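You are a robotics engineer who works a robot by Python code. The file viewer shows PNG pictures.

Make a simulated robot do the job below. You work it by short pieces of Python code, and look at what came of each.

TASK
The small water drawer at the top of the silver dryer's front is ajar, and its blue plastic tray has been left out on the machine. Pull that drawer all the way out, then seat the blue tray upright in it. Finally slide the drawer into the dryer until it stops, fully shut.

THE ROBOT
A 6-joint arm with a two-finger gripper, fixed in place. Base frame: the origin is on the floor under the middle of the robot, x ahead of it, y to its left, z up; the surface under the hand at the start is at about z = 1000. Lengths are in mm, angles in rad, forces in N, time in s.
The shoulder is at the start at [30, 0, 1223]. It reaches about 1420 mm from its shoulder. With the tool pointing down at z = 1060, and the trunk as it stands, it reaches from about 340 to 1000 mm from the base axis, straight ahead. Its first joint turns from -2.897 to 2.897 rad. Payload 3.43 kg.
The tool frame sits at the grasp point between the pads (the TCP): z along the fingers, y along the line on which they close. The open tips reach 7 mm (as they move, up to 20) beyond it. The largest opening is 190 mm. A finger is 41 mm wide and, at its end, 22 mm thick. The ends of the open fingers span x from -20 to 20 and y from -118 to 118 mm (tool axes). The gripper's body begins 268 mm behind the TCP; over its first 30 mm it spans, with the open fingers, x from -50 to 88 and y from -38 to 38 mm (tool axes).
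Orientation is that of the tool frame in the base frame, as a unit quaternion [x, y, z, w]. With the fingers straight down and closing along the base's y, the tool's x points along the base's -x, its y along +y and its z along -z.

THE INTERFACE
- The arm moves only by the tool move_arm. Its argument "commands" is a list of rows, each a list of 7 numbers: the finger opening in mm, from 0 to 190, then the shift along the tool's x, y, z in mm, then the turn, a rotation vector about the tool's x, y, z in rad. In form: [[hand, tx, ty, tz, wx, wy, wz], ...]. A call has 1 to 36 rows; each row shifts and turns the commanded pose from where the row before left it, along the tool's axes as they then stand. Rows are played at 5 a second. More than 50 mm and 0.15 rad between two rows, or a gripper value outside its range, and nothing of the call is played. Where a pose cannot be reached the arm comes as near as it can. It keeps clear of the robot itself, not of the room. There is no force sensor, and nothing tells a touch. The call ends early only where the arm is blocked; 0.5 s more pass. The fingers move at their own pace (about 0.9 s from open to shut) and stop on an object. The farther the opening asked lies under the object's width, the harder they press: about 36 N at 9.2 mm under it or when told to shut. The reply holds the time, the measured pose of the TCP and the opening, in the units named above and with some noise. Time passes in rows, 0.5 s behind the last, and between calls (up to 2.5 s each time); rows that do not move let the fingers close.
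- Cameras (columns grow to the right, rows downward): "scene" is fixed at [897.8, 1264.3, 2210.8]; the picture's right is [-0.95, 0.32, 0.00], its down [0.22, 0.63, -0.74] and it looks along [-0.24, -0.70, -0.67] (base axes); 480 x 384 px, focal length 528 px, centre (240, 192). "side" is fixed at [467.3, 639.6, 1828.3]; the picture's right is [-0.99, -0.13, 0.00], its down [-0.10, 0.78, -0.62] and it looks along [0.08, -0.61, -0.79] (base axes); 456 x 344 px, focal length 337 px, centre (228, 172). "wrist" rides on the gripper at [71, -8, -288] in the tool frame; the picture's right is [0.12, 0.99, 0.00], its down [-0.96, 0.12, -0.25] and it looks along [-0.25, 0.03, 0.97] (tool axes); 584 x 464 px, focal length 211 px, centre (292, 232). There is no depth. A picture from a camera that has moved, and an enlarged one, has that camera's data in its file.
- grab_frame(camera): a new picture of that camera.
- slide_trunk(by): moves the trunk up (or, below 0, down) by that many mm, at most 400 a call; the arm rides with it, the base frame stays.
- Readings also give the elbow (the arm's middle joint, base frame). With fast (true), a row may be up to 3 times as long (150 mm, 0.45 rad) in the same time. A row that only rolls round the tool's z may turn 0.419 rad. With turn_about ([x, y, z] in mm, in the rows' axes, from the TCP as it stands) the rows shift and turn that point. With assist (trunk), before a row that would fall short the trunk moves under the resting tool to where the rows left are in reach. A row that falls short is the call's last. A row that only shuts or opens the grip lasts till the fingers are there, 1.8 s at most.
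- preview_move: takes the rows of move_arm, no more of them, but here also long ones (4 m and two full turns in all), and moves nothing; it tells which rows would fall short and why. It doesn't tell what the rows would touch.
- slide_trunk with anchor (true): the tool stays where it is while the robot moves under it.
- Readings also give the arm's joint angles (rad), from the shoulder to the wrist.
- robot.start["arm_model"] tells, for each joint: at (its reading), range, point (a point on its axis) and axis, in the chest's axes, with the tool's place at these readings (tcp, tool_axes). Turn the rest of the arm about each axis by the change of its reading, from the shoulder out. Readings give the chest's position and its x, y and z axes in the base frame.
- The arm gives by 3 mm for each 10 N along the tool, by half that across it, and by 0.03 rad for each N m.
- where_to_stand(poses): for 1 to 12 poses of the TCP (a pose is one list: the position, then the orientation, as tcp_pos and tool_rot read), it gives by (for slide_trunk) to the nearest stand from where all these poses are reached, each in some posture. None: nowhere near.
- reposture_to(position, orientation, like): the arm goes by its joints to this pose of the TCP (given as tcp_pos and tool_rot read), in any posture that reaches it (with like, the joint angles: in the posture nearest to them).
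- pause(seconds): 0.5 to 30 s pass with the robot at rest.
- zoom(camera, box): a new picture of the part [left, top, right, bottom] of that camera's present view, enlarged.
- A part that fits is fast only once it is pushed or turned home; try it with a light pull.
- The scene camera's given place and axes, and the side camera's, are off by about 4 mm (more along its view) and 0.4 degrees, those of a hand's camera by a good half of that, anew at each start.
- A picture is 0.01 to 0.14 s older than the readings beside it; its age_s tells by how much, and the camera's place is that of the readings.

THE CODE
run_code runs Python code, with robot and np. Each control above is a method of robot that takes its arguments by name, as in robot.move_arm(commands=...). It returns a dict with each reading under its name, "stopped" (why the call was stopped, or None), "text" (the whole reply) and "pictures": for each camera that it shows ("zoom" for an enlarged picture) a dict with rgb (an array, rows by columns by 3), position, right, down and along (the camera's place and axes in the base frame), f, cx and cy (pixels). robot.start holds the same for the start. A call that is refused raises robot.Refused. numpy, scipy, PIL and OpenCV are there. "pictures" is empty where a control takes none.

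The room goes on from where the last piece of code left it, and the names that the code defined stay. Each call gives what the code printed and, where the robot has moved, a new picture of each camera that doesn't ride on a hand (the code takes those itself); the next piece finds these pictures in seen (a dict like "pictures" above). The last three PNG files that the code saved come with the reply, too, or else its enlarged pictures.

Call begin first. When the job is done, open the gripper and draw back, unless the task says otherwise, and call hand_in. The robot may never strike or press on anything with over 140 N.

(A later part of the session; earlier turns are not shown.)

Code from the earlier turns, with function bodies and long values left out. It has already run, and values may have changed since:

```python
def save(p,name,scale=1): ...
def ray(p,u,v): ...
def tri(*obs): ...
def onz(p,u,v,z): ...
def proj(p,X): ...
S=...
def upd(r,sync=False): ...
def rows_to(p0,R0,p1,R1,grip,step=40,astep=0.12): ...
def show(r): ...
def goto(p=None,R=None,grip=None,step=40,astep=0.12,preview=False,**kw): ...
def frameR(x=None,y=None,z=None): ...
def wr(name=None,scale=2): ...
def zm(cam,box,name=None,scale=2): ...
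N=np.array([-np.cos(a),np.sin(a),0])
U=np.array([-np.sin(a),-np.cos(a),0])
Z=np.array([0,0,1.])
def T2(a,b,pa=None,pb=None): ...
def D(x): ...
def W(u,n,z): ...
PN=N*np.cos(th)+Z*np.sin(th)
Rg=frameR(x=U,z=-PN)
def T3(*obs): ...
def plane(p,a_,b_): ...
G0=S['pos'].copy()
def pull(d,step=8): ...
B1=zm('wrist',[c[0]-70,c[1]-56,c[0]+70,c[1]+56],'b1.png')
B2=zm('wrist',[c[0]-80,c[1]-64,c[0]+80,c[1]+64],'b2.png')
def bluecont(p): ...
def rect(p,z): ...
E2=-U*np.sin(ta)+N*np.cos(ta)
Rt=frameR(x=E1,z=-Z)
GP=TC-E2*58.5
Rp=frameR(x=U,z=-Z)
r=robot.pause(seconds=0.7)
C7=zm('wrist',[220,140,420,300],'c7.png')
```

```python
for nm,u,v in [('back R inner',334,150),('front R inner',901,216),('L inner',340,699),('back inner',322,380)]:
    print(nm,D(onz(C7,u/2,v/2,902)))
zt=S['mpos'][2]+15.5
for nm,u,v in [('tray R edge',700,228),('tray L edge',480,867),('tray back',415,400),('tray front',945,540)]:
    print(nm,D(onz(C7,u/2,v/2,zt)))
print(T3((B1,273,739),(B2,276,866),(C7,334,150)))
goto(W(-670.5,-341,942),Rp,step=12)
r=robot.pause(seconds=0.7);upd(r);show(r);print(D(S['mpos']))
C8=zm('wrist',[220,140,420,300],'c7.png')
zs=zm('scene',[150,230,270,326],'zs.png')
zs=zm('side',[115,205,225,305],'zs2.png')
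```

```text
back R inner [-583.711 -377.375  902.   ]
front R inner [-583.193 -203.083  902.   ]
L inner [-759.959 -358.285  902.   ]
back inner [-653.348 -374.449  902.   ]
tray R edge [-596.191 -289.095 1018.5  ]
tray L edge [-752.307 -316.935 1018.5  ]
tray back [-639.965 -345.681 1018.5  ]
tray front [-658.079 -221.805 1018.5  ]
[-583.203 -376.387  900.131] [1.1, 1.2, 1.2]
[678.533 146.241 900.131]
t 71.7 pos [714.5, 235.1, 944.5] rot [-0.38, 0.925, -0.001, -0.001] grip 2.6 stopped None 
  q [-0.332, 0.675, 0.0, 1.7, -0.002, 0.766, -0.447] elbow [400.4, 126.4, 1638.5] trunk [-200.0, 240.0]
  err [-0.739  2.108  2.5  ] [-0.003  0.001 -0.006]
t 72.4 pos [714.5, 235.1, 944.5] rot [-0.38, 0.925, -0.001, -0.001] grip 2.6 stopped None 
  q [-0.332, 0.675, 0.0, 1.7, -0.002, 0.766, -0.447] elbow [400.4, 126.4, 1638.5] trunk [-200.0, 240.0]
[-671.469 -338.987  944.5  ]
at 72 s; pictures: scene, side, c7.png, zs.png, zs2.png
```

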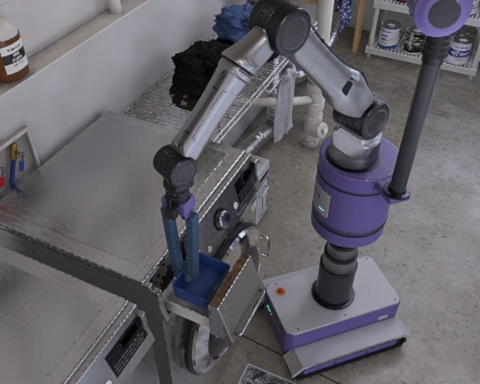

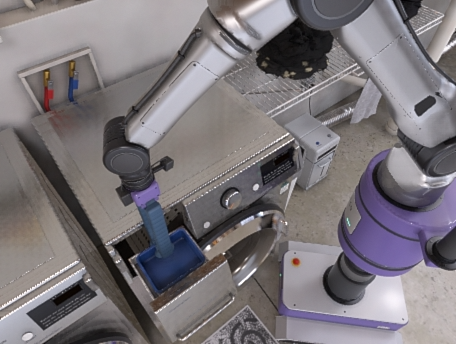

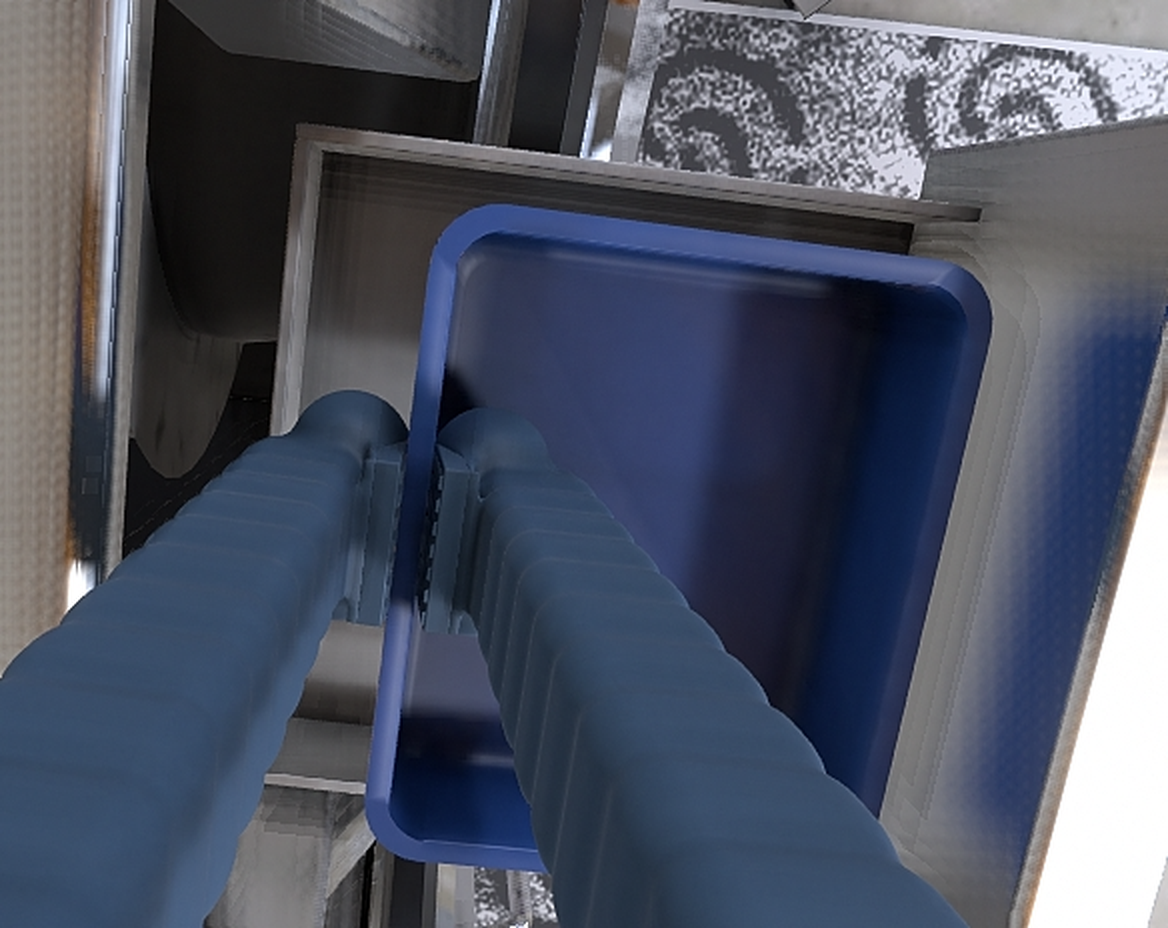

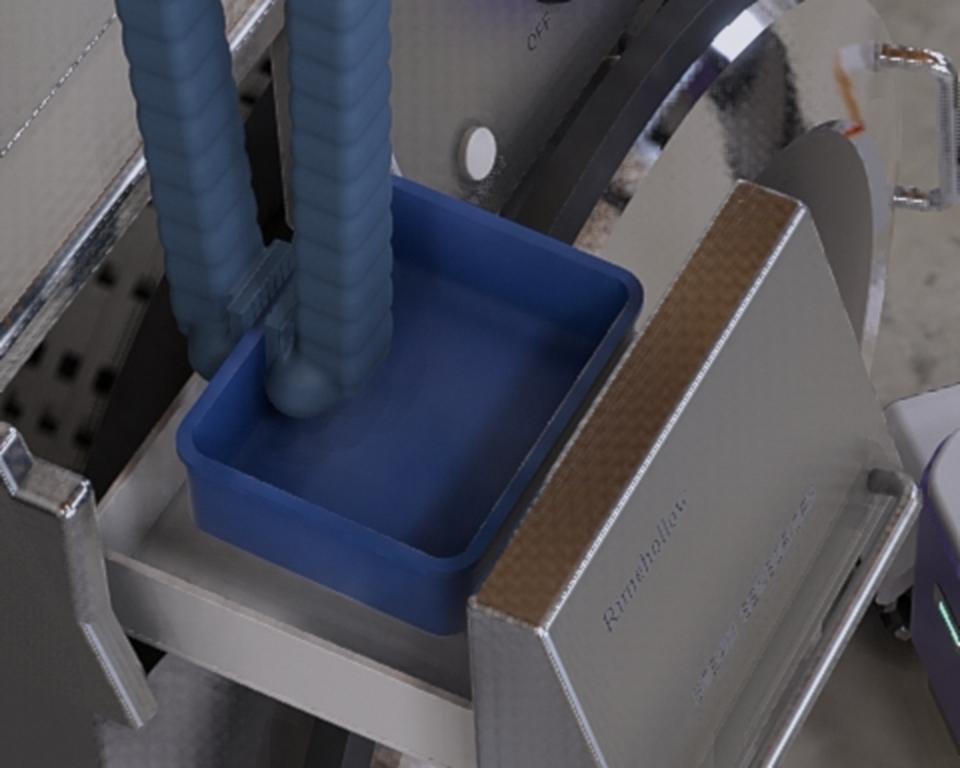

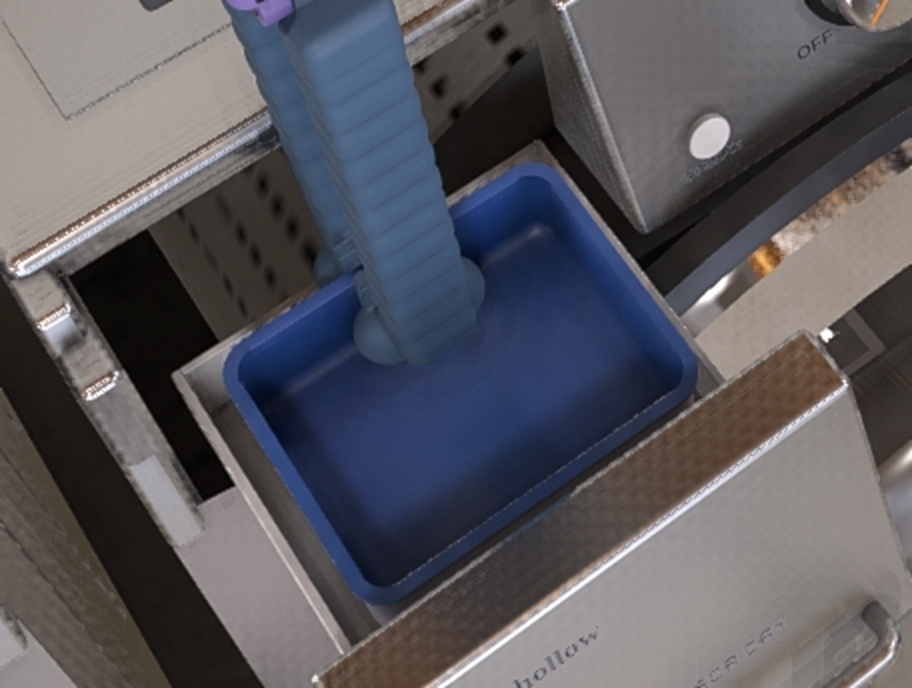

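```python
goto(W(-668.8,-339.5,935),Rp,step=10)
goto(W(-668.8,-339.5,899),Rp,step=8)
for z in (896,893,890,888,886):
    rows=rows_to(S['pos'],S['R'],W(-668.8,-339.5,z),Rp,0,5)
    r=robot.move_arm(commands=rows);upd(r);S['pos']=W(-668.8,-339.5,z)
    print(z,D(S['mpos']),(S['mR']*Rp.inv()).as_rotvec(),r['grip_width'],r['stopped'])
    if S['mpos'][2]-z>4.6: break
C9=zm('wrist',[220,140,420,300],'c7.png')
zs=zm('scene',[150,240,260,328],'zs.png')
zs=zm('side',[115,210,225,305],'zs2.png')
```

```text
t 73.0 pos [712.7, 235.3, 937.3] rot [-0.38, 0.925, -0.001, -0.001] grip 2.6 stopped None 
  q [-0.333, 0.682, 0.0, 1.707, -0.003, 0.752, -0.445] elbow [402.2, 130.0, 1638.0] trunk [-200.0, 240.0]
  err [-0.276  2.45   2.3  ] [-0.003  0.001 -0.006]
t 74.5 pos [712.4, 234.9, 900.8] rot [-0.38, 0.925, -0.001, -0.001] grip 2.6 stopped None 
  q [-0.332, 0.726, 0.0, 1.723, -0.002, 0.693, -0.447] elbow [419.8, 135.4, 1617.6] trunk [-200.0, 240.0]
  err [-0.576  2.05   1.8  ] [-0.003  0.001 -0.006]
896 [-668.64  -339.694  897.4  ] [-0.003  0.001 -0.006] 2.6 None
893 [-670.408 -339.765  893.5  ] [-0.003  0.001 -0.006] 2.6 None
890 [-671.115 -338.916  891.   ] [-0.002  0.004 -0.006] 2.6 None
888 [-671.398 -339.199  890.9  ] [-0.003  0.003 -0.006] 2.6 None
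886 [-671.186 -338.704  890.9  ] [-0.003  0.003 -0.006] 2.6 None
at 77 s; pictures: scene, side, c7.png, zs.png, zs2.png
```

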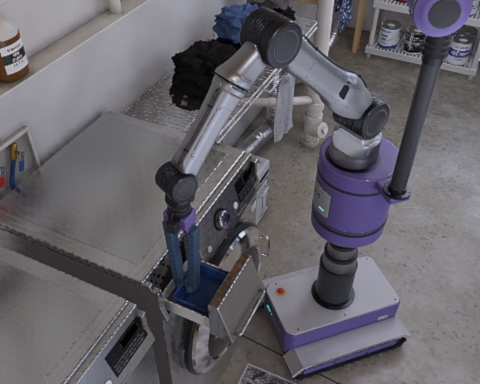

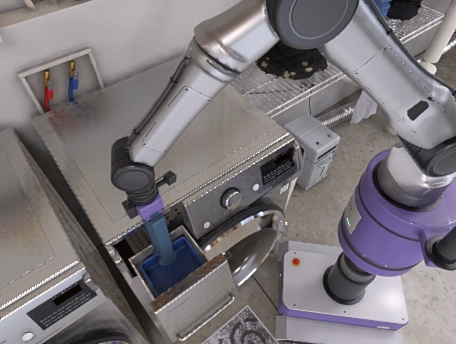

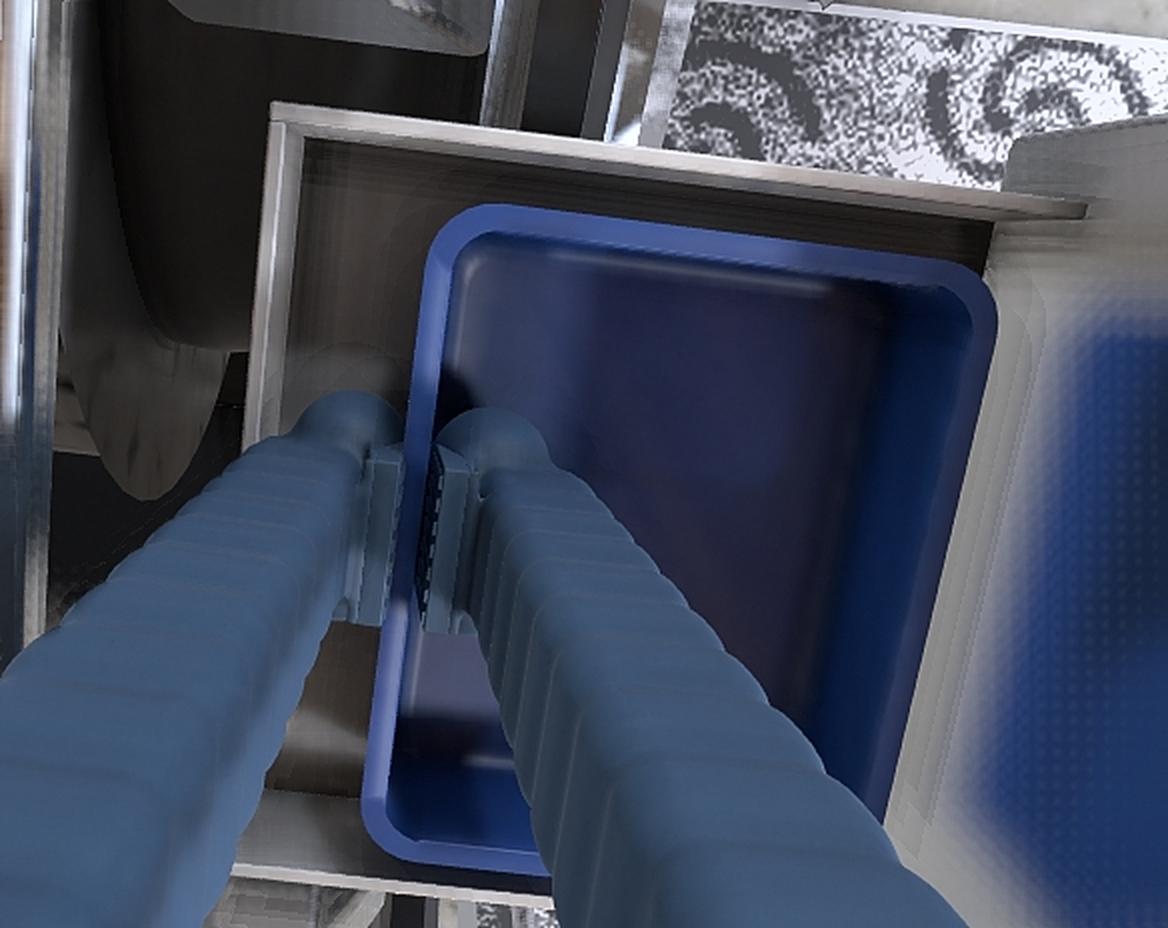

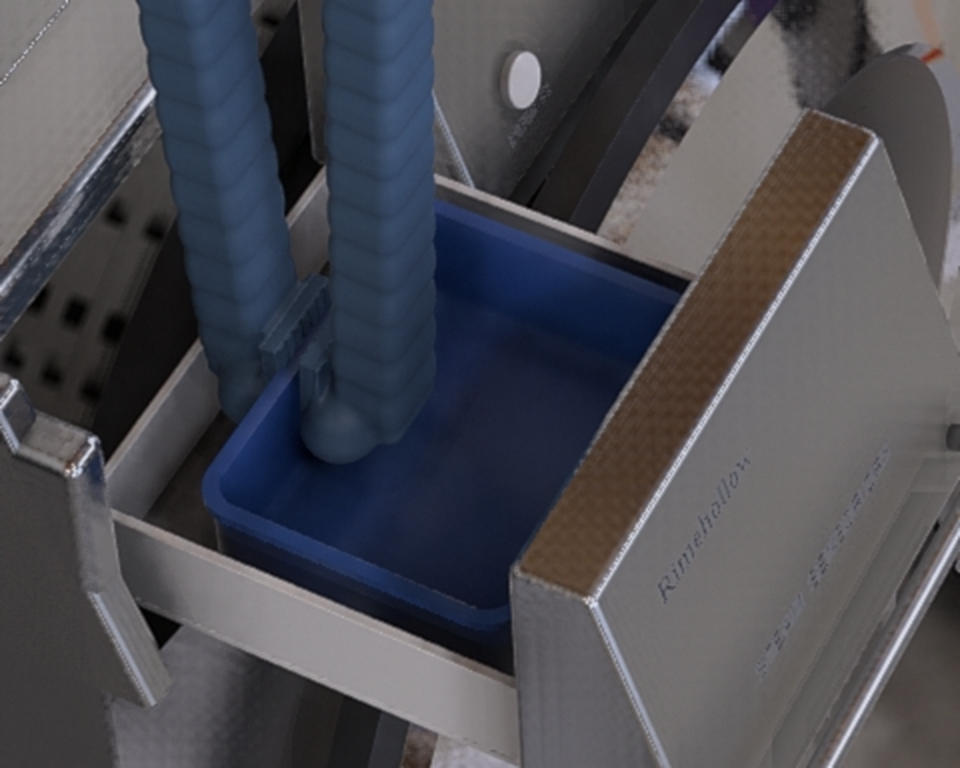

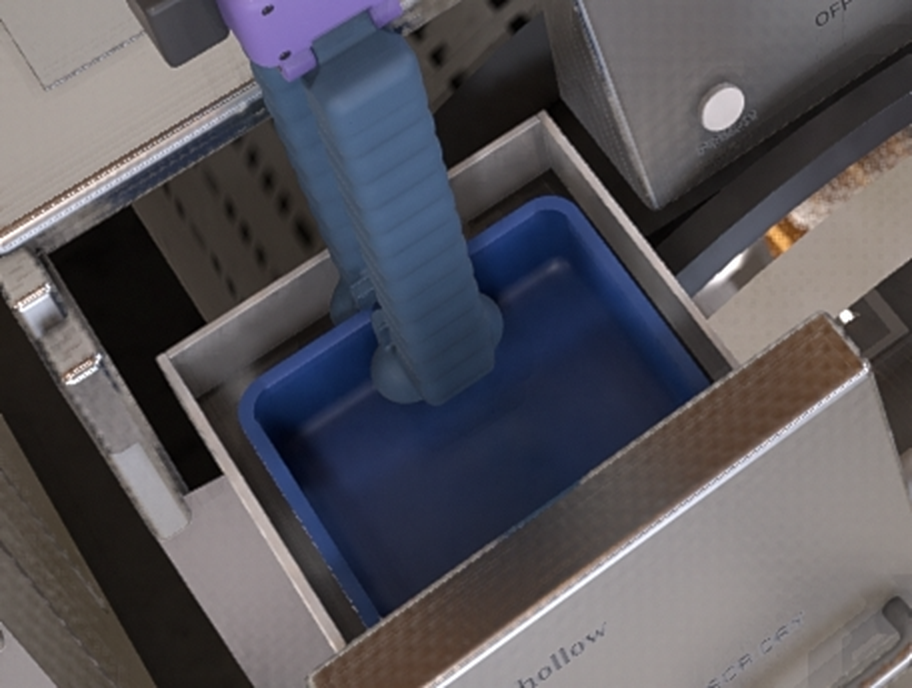

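```python
goto(W(-669.5,-339.5,890),Rp)
goto(grip=8)
goto(grip=16)
r=robot.pause(seconds=0.5);upd(r)
C10=zm('wrist',[220,140,420,300],'c7.png')
goto(W(-669.5,-339.5,940),Rp,step=7)
goto(W(-669.5,-339.5,1060),Rp,step=25)
r=robot.pause(seconds=0.5);upd(r)
C11=zm('wrist',[240,140,420,284],'c8.png')
zs=zm('side',[115,210,225,305],'zs2.png')
```

```text
t 77.8 pos [712.0, 235.3, 892.1] rot [-0.38, 0.925, -0.001, -0.002] grip 2.6 stopped None 
  q [-0.333, 0.738, 0.0, 1.724, -0.002, 0.681, -0.445] elbow [424.0, 136.2, 1616.4] trunk [-200.0, 240.0]
  err [-1.471  1.955  2.1  ] [-0.003  0.003 -0.006]
t 78.6 pos [711.9, 234.9, 892.1] rot [-0.383, 0.924, 0.0, -0.001] grip 8.2 stopped None 
  q [-0.332, 0.738, 0.0, 1.723, -0.002, 0.682, -0.452] elbow [424.0, 136.2, 1616.4] trunk [-200.0, 240.0]
  err [-1.571  1.555  2.1  ] [-0.001  0.002  0.   ]
t 79.2 pos [711.7, 235.2, 891.9] rot [-0.383, 0.924, 0.0, -0.002] grip 16.2 stopped None 
  q [-0.333, 0.738, 0.0, 1.721, -0.002, 0.684, -0.452] elbow [424.0, 136.2, 1616.4] trunk [-200.0, 240.0]
  err [-1.771  1.855  1.9  ] [-0.002  0.004  0.   ]
t 81.7 pos [714.4, 234.4, 940.9] rot [-0.383, 0.924, 0.0, -0.001] grip 16.2 stopped None 
  q [-0.332, 0.679, 0.0, 1.7, -0.002, 0.764, -0.454] elbow [403.7, 128.4, 1637.9] trunk [-200.0, 240.0]
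  err [0.929 1.055 0.9  ] [-0.001  0.002  0.   ]
t 83.1 pos [714.1, 232.7, 1060.7] rot [-0.383, 0.924, -0.001, -0.002] grip 16.2 stopped None 
  q [-0.33, 0.56, 0.0, 1.606, 0.0, 0.977, -0.456] elbow [351.5, 110.6, 1681.8] trunk [-200.0, 240.0]
  err [ 0.629 -0.645  0.7  ] [-0.003  0.003  0.   ]
at 84 s; pictures: scene, side, c7.png, c8.png, zs2.png
```

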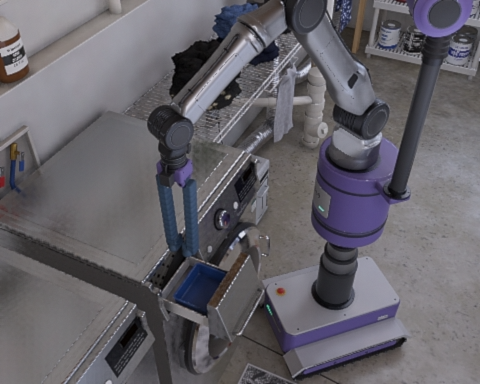

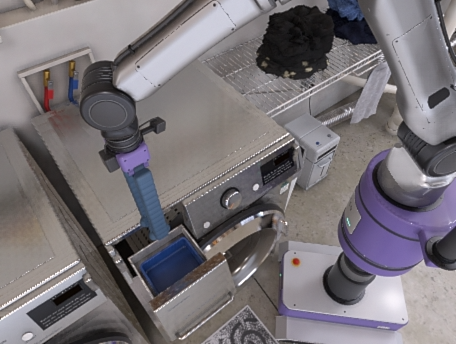

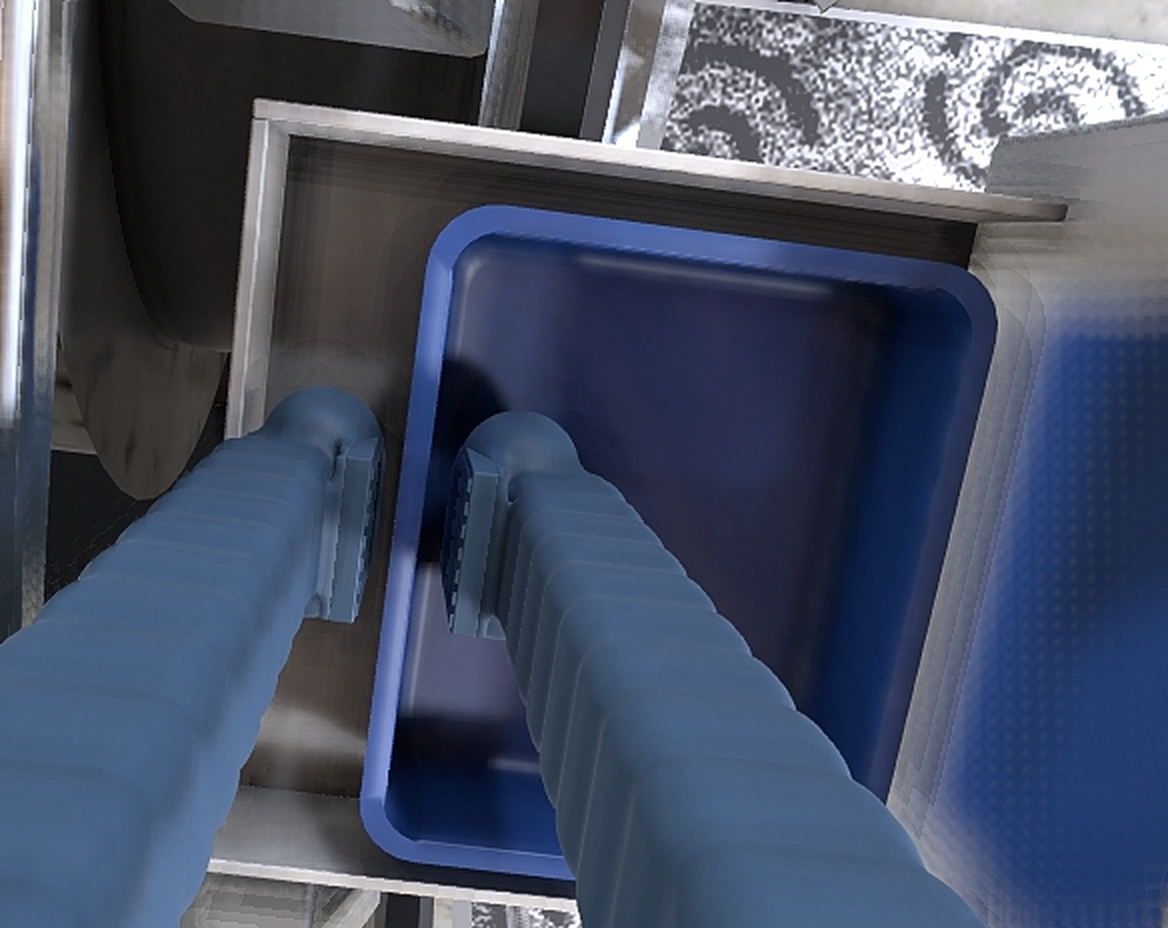

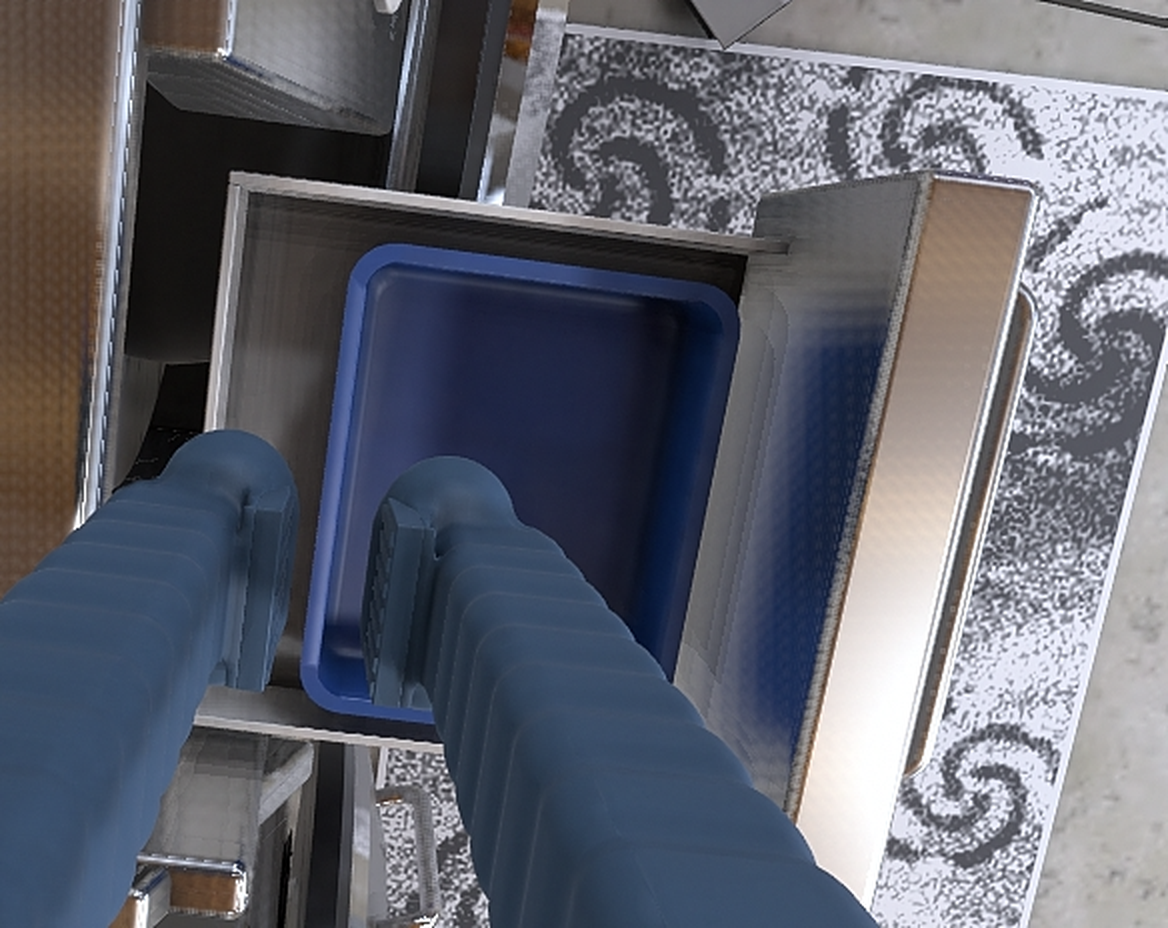

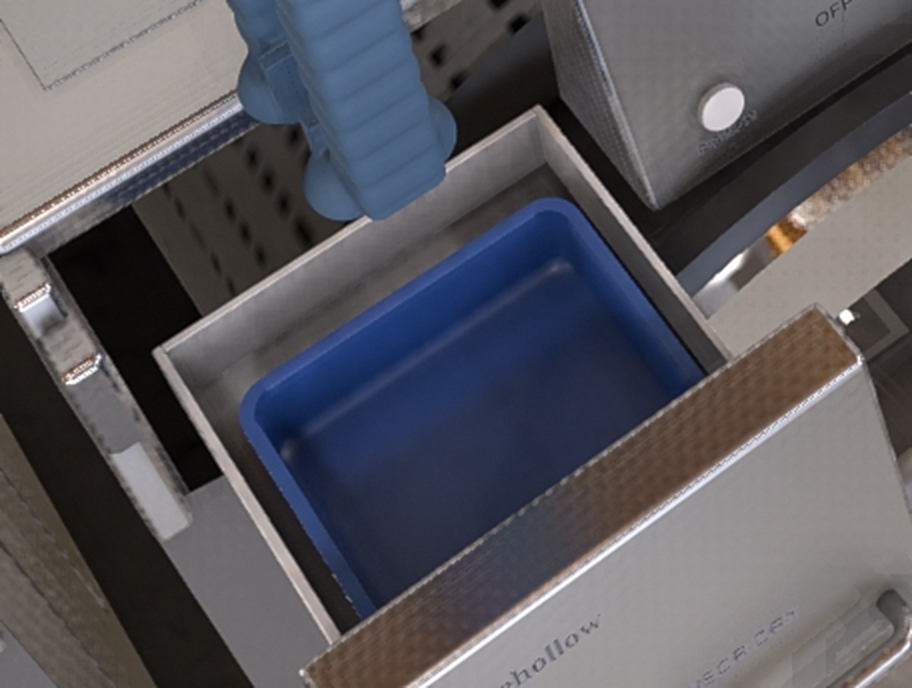

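```python
goto(W(-670,-300,1100),Rp,45,step=30)
goto(W(-670,-30,1080),Rg,45,astep=0.1)
G1=G0+N*157.5
goto(G1+PN*70,Rg,45,step=30)
goto(G1+PN*26,Rg,45,step=15)
r=robot.pause(seconds=0.5);upd(r);show(r)
A6=zm('wrist',[231,178,351,274],'a6.png')
zs=zm('scene',[160,240,290,344],'zs.png')
```

```text
t 84.5 pos [684.4, 259.5, 1102.9] rot [-0.382, 0.924, -0.002, 0.0] grip 44.8 stopped None 
  q [-0.38, 0.499, 0.0, 1.611, -0.005, 1.03, -0.403] elbow [320.7, 117.2, 1702.0] trunk [-200.0, 240.0]
  err [-1.494 -2.13   2.9  ] [-0.004 -0.002 -0.001]
t 87.5 pos [493.7, 455.5, 1082.4] rot [-0.308, 0.749, -0.542, 0.225] grip 44.8 stopped None 
  q [-1.325, 0.904, 0.0, 1.632, -0.953, 1.595, 1.063] elbow [149.3, 461.7, 1540.9] trunk [-200.0, 240.0]
  err [-1.275  2.952  2.4  ] [ 0.004 -0.    -0.003]
t 89.1 pos [502.1, 443.9, 901.1] rot [-0.307, 0.747, -0.545, 0.226] grip 44.8 stopped None 
  q [-1.311, 1.164, 0.0, 1.576, -0.972, 1.478, 1.227] elbow [169.6, 523.1, 1405.3] trunk [-200.0, 240.0]
  err [-0.739 -0.784  0.733] [-0.002 -0.006 -0.003]
t 90.0 pos [533.2, 413.2, 888.3] rot [-0.307, 0.748, -0.543, 0.224] grip 44.8 stopped None 
  q [-1.258, 1.162, 0.0, 1.634, -1.025, 1.428, 1.264] elbow [196.8, 515.7, 1409.4] trunk [-200.0, 240.0]
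  err [ 0.771 -1.894  1.529] [ 0.001 -0.001 -0.005]
t 90.5 pos [532.0, 413.9, 888.4] rot [-0.309, 0.749, -0.542, 0.224] grip 44.8 stopped None 
  q [-1.258, 1.162, 0.0, 1.634, -1.025, 1.426, 1.264] elbow [195.2, 514.3, 1406.3] trunk [-200.0, 240.0]
at 90 s; pictures: scene, side, a6.png, zs.png
```

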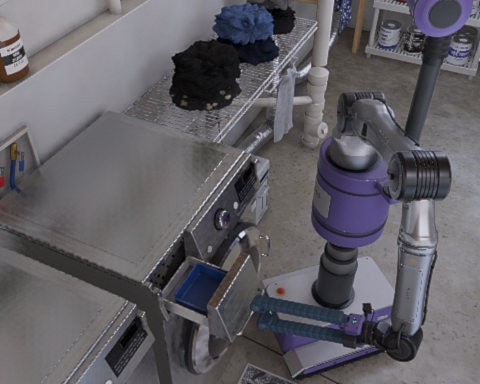

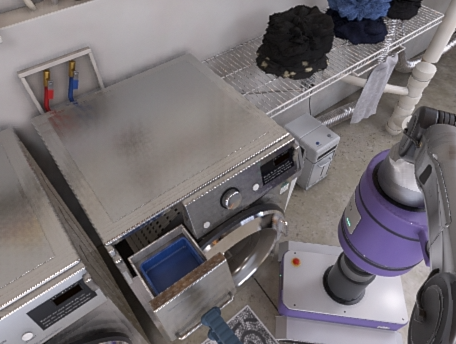

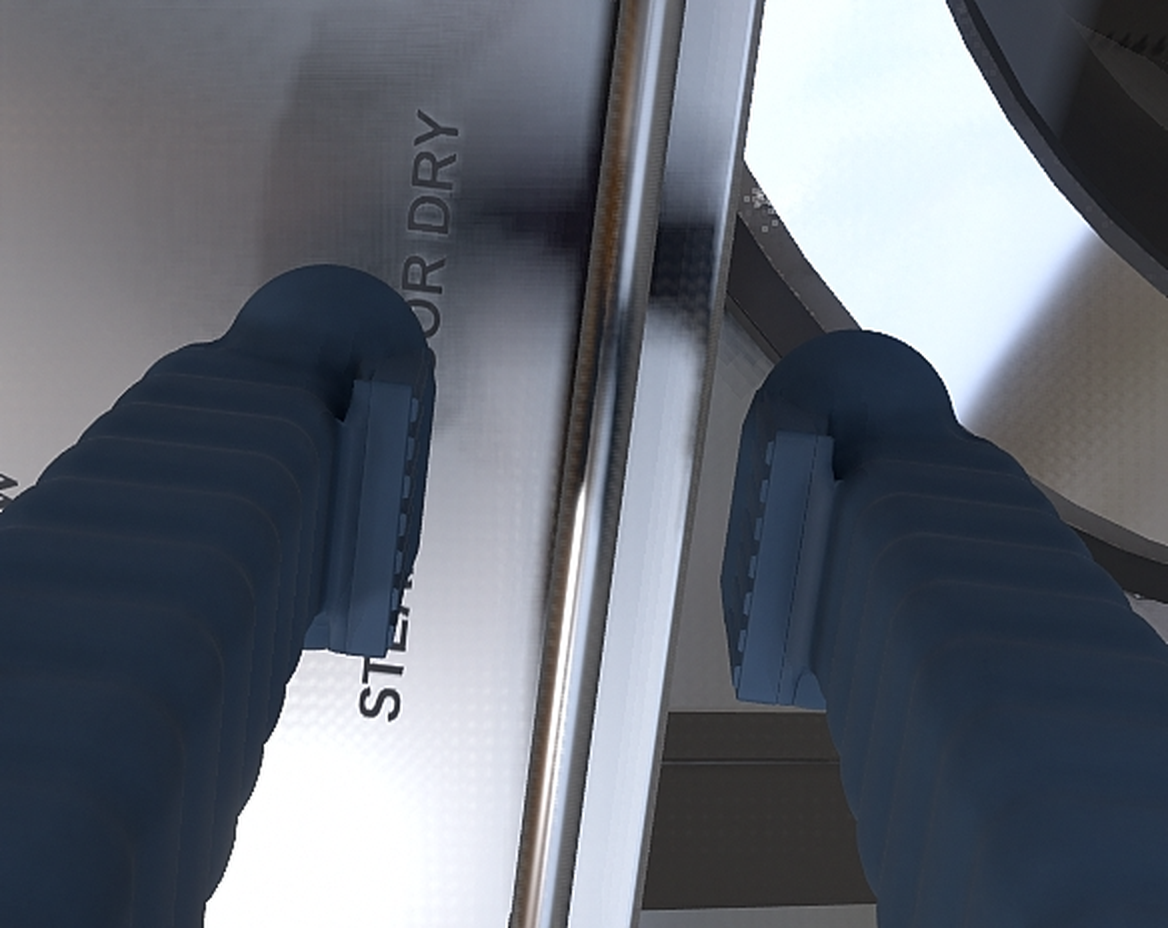

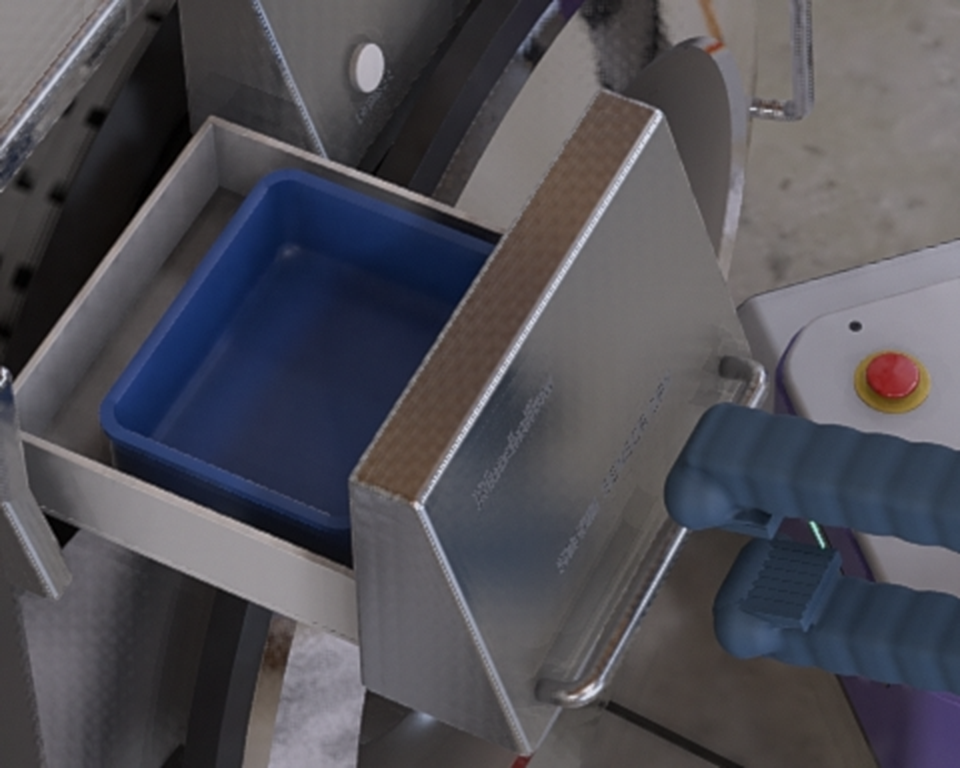

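```python
goto(G1-Z*0.5,Rg,45,step=10)
goto(grip=0)
G0=G0-Z*0.5
for d in (150,110,70,30,0,-25):
    e,r=pull(d,8)
    if abs(e[1])>5 or r['stopped'] or r['grip_width']<8: break
    if d==70: zs=zm('side',[100,190,240,320],'zs1.png')
zs=zm('scene',[140,210,260,330],'zs.png')
zs=zm('side',[100,190,220,300],'zs2.png')
```

```text
t 91.4 pos [549.7, 399.6, 880.2] rot [-0.309, 0.748, -0.543, 0.223] grip 44.8 stopped None 
  q [-1.23, 1.169, 0.0, 1.653, -1.052, 1.405, 1.279] elbow [212.0, 511.7, 1403.3] trunk [-200.0, 240.0]
  err [-0.214  1.991  1.964] [-0.     0.003 -0.003]
t 92.1 pos [549.4, 399.0, 879.9] rot [-0.309, 0.749, -0.542, 0.222] grip 10.0 stopped None 
  q [-1.23, 1.169, 0.0, 1.653, -1.052, 1.401, 1.278] elbow [206.8, 509.5, 1404.9] trunk [-200.0, 240.0]
  err [-0.514  1.391  1.664] [ 0.002  0.005 -0.005]
150 err u,n,z [-1.115  2.129  1.164] grip 10.0 rot [ 0.002  0.005 -0.002] None
110 err u,n,z [-1.186  2.319  0.264] grip 10.0 rot [ 0.002  0.003 -0.001] None
70 err u,n,z [-0.408  1.236  0.364] grip 10.0 rot [ 0.002  0.003 -0.001] None
30 err u,n,z [-0.337  1.143 -0.136] grip 10.0 rot [ 0.002  0.004 -0.003] None
0 err u,n,z [-0.125  2.223  0.664] grip 10.0 rot [ 0.002  0.004 -0.003] None
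-25 err u,n,z [-1.681  1.06   0.564] grip 10.0 rot [ 0.001  0.006 -0.003] None
at 99 s; pictures: scene, side, zs1.png, zs.png, zs2.png
```

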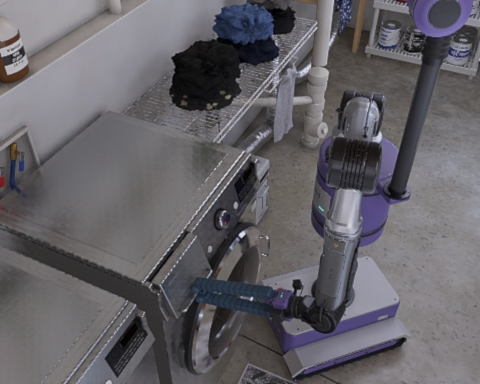

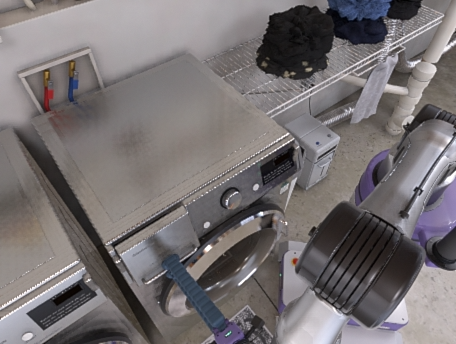

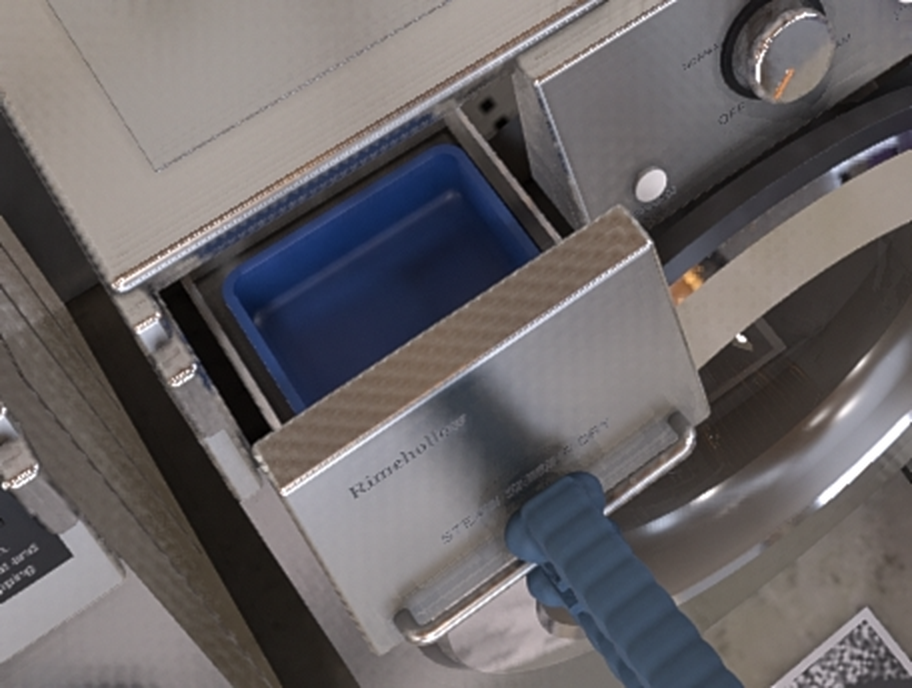

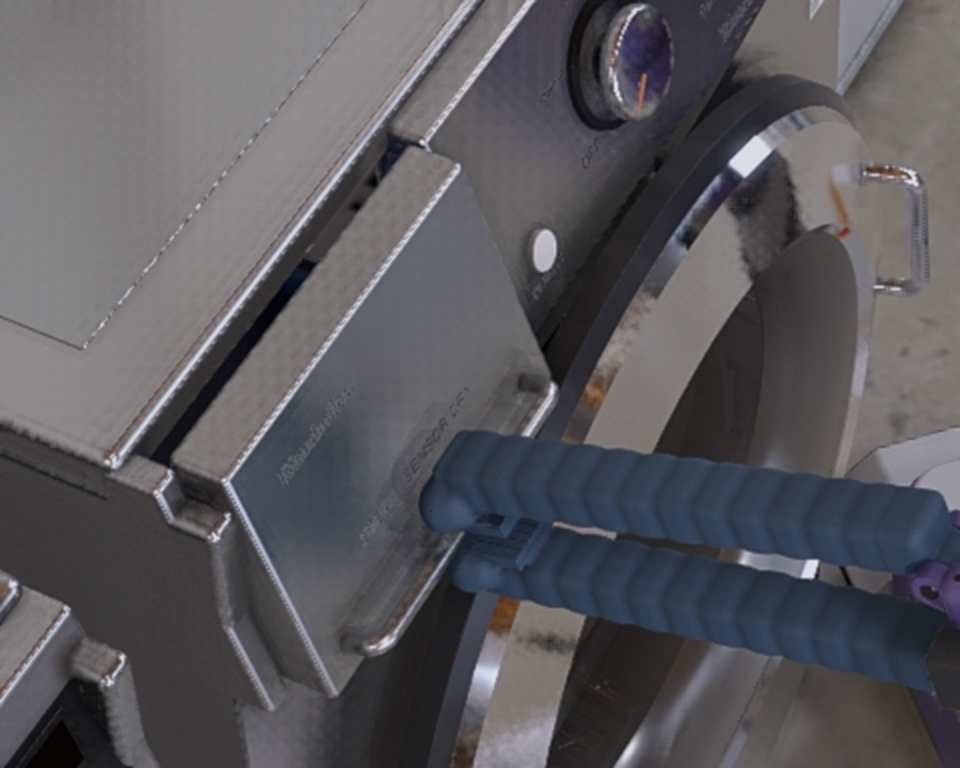

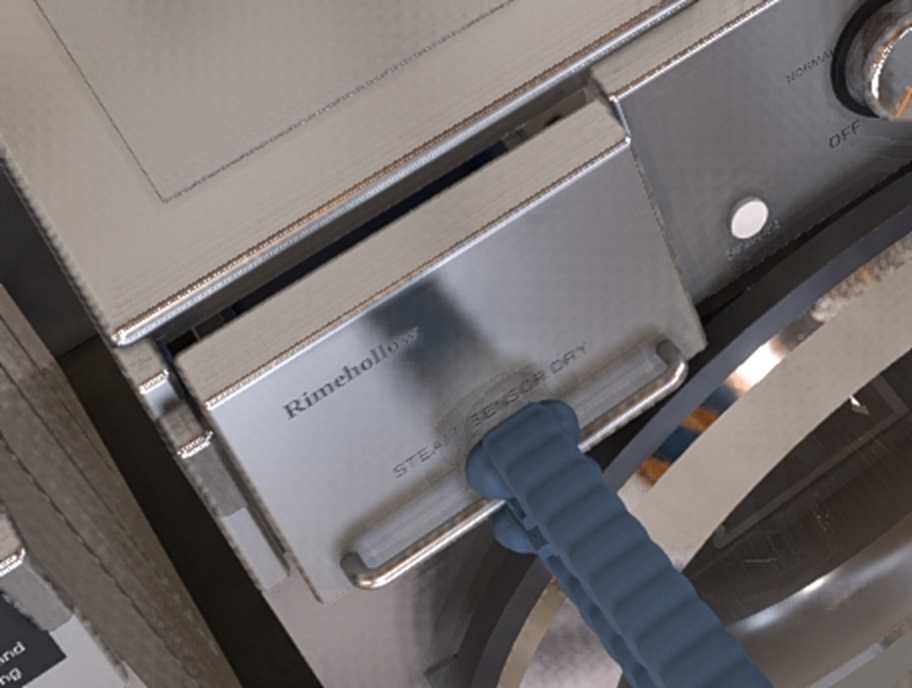

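```python
for d in (-35,-42,-46,-49,-52,-55,-58,-61):
    e,r=pull(d,5)
    if e[1]>6.5 or r['stopped'] or r['grip_width']<8: break
print(D(S['mpos']-G0))
zs=zm('scene',[140,210,240,320],'zs.png')
zs=zm('side',[100,190,220,300],'zs2.png')
A7=zm('wrist',[212,140,372,290],'a7.png')
```

```text
-35 err u,n,z [-0.267  1.16   0.364] grip 10.0 rot [ 0.002  0.005 -0.002] None
-42 err u,n,z [-0.549  2.079  0.664] grip 10.0 rot [ 0.002  0.005 -0.002] None
-46 err u,n,z [-2.317  2.049  0.664] grip 10.0 rot [ 0.002  0.005 -0.002] None
-49 err u,n,z [0.37  1.655 1.864] grip 10.0 rot [ 0.002  0.005 -0.002] None
-52 err u,n,z [0.37  4.655 1.864] grip 10.0 rot [ 0.001  0.006 -0.003] None
-55 err u,n,z [0.299 7.584 1.864] grip 10.0 rot [ 0.003  0.005 -0.002] None
[  0.299 -47.416   1.864]
at 103 s; pictures: scene, side, zs.png, zs2.png, a7.png
```

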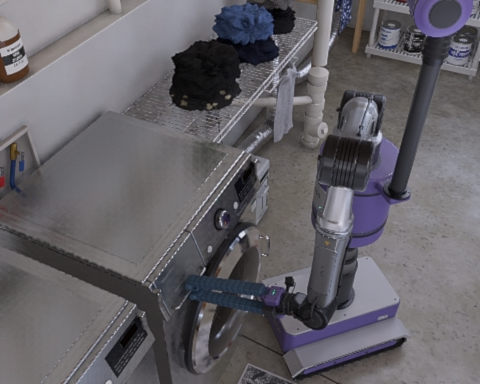

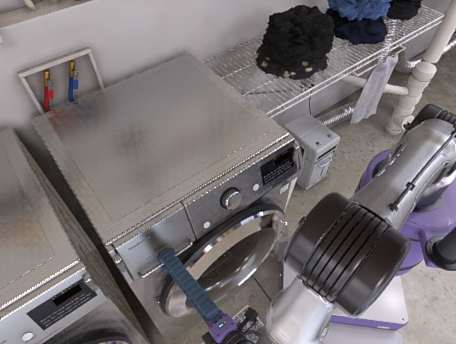

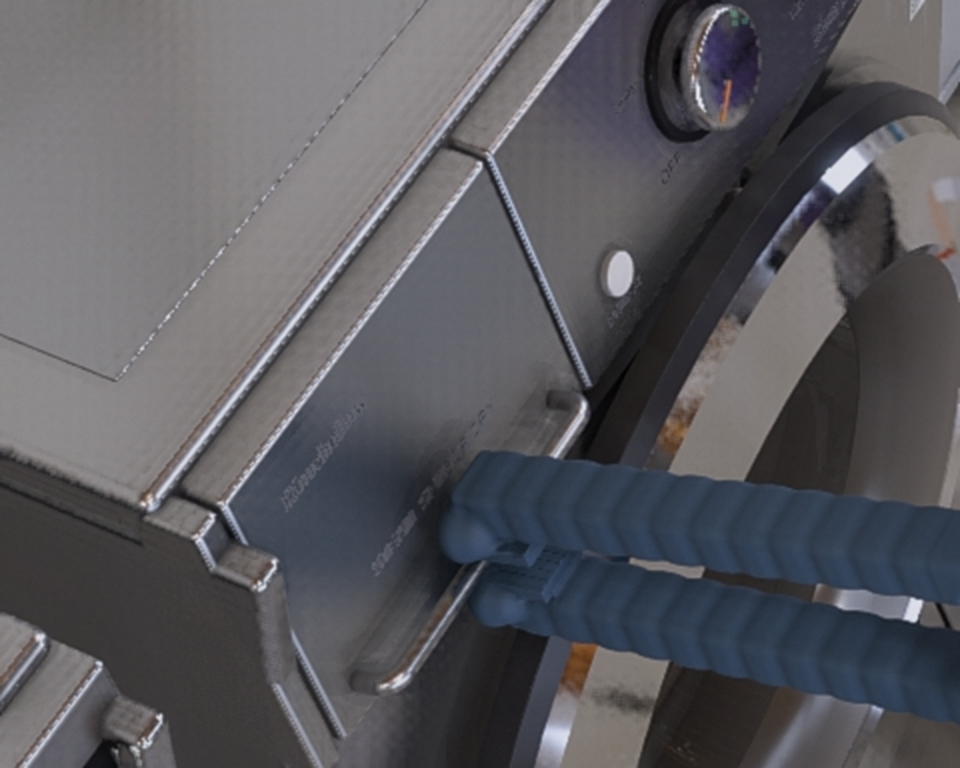

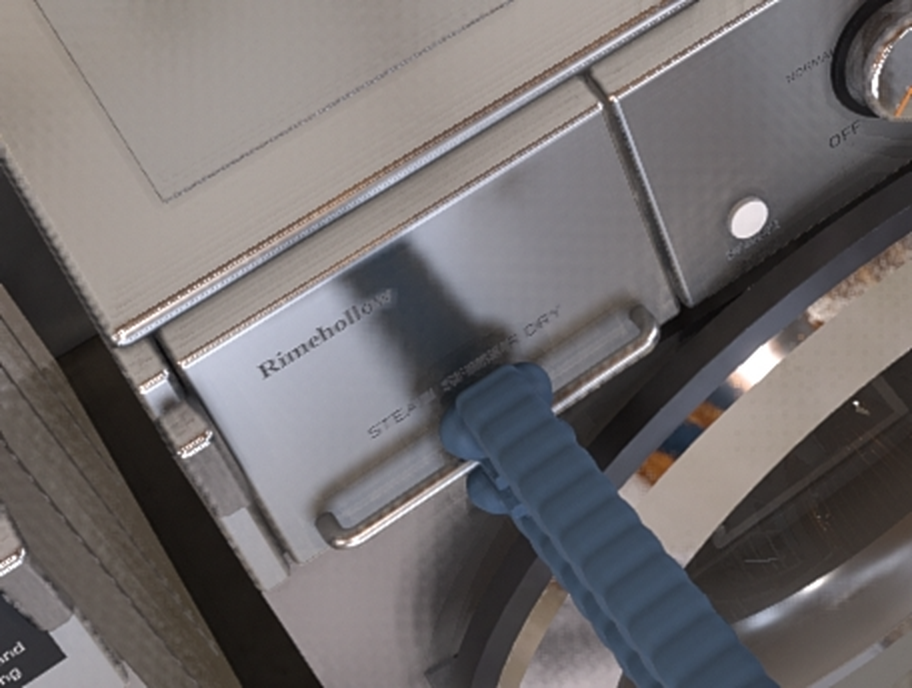

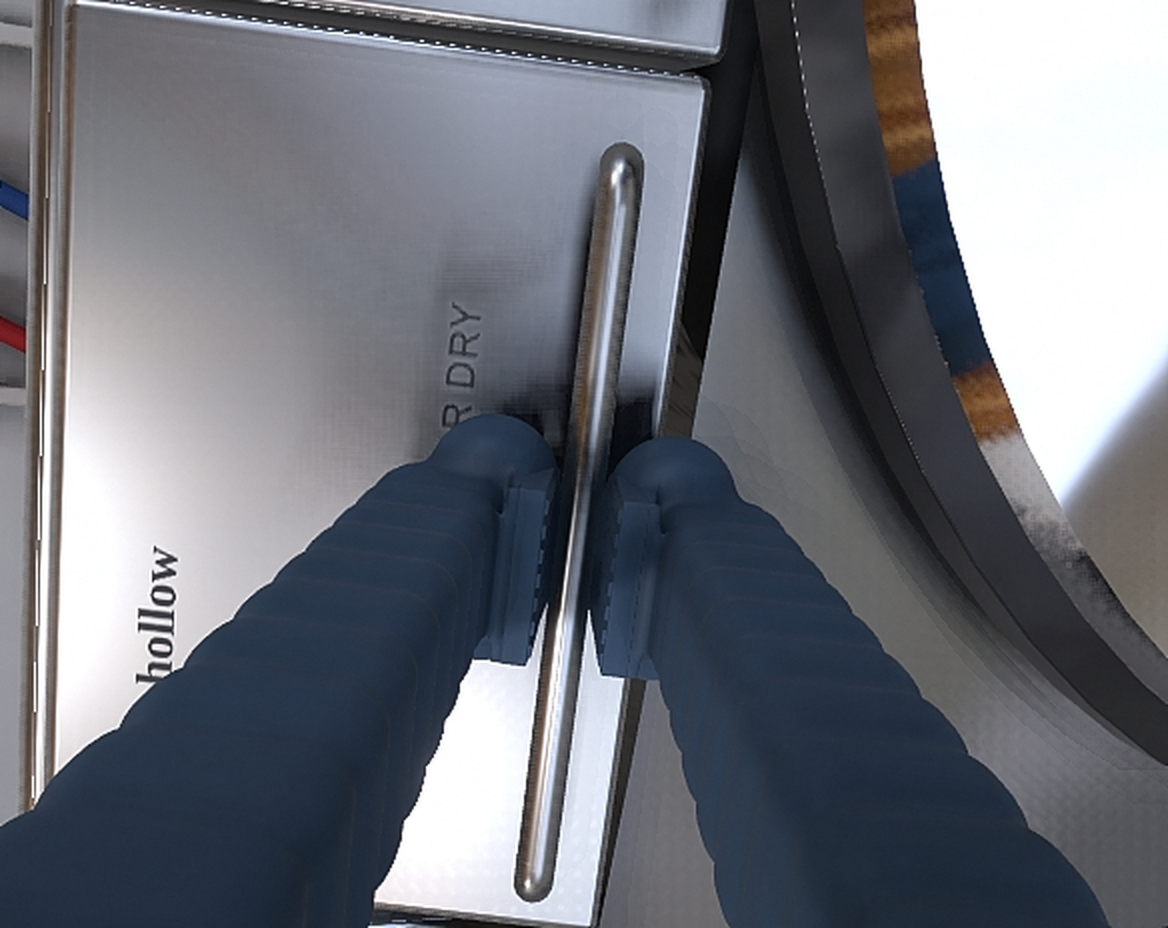

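```python
e,r=pull(-50.5,5)
goto(grip=45)
goto(S['pos']+PN*80,step=15)
goto(W(-670,-120,1100),grip=120,step=35)
r=robot.pause(seconds=2);upd(r);show(r)
zs=zm('scene',[140,210,240,320],'zs.png')
zs=zm('side',[100,190,220,300],'zs2.png')
w=wr('w.png')
```

```text
-50.5 err u,n,z [0.299 3.084 1.864] grip 10.0 rot [ 0.003  0.005 -0.002] None
t 103.6 pos [697.8, 252.1, 881.4] rot [-0.308, 0.748, -0.543, 0.227] grip 44.9 stopped None 
  q [-0.941, 1.131, 0.0, 1.826, -1.358, 1.293, 1.384] elbow [344.2, 434.0, 1423.2] trunk [-200.0, 240.0]
  err [0.808 1.569 3.164] [ 0.003 -0.005 -0.   ]
t 105.3 pos [644.4, 304.9, 904.3] rot [-0.308, 0.747, -0.544, 0.226] grip 44.9 stopped None 
  q [-1.052, 1.1, 0.0, 1.805, -1.239, 1.33, 1.339] elbow [290.6, 459.5, 1439.7] trunk [-200.0, 240.0]
  err [1.208 0.569 1.343] [-0.001 -0.004 -0.001]
t 107.1 pos [556.0, 392.3, 1102.1] rot [-0.311, 0.749, -0.54, 0.225] grip 119.9 stopped None 
  q [-1.22, 0.826, 0.0, 1.763, -1.044, 1.513, 1.075] elbow [188.6, 423.0, 1574.4] trunk [-200.0, 240.0]
  err [-2.614  3.391  2.1  ] [0.006 0.004 0.003]
t 109.1 pos [555.8, 391.9, 1101.9] rot [-0.309, 0.748, -0.543, 0.226] grip 119.9 stopped None 
  q [-1.22, 0.829, 0.0, 1.761, -1.045, 1.517, 1.077] elbow [185.7, 424.2, 1573.8] trunk [-200.0, 240.0]
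at 109 s; pictures: scene, side, zs.png, zs2.png, w.png
```

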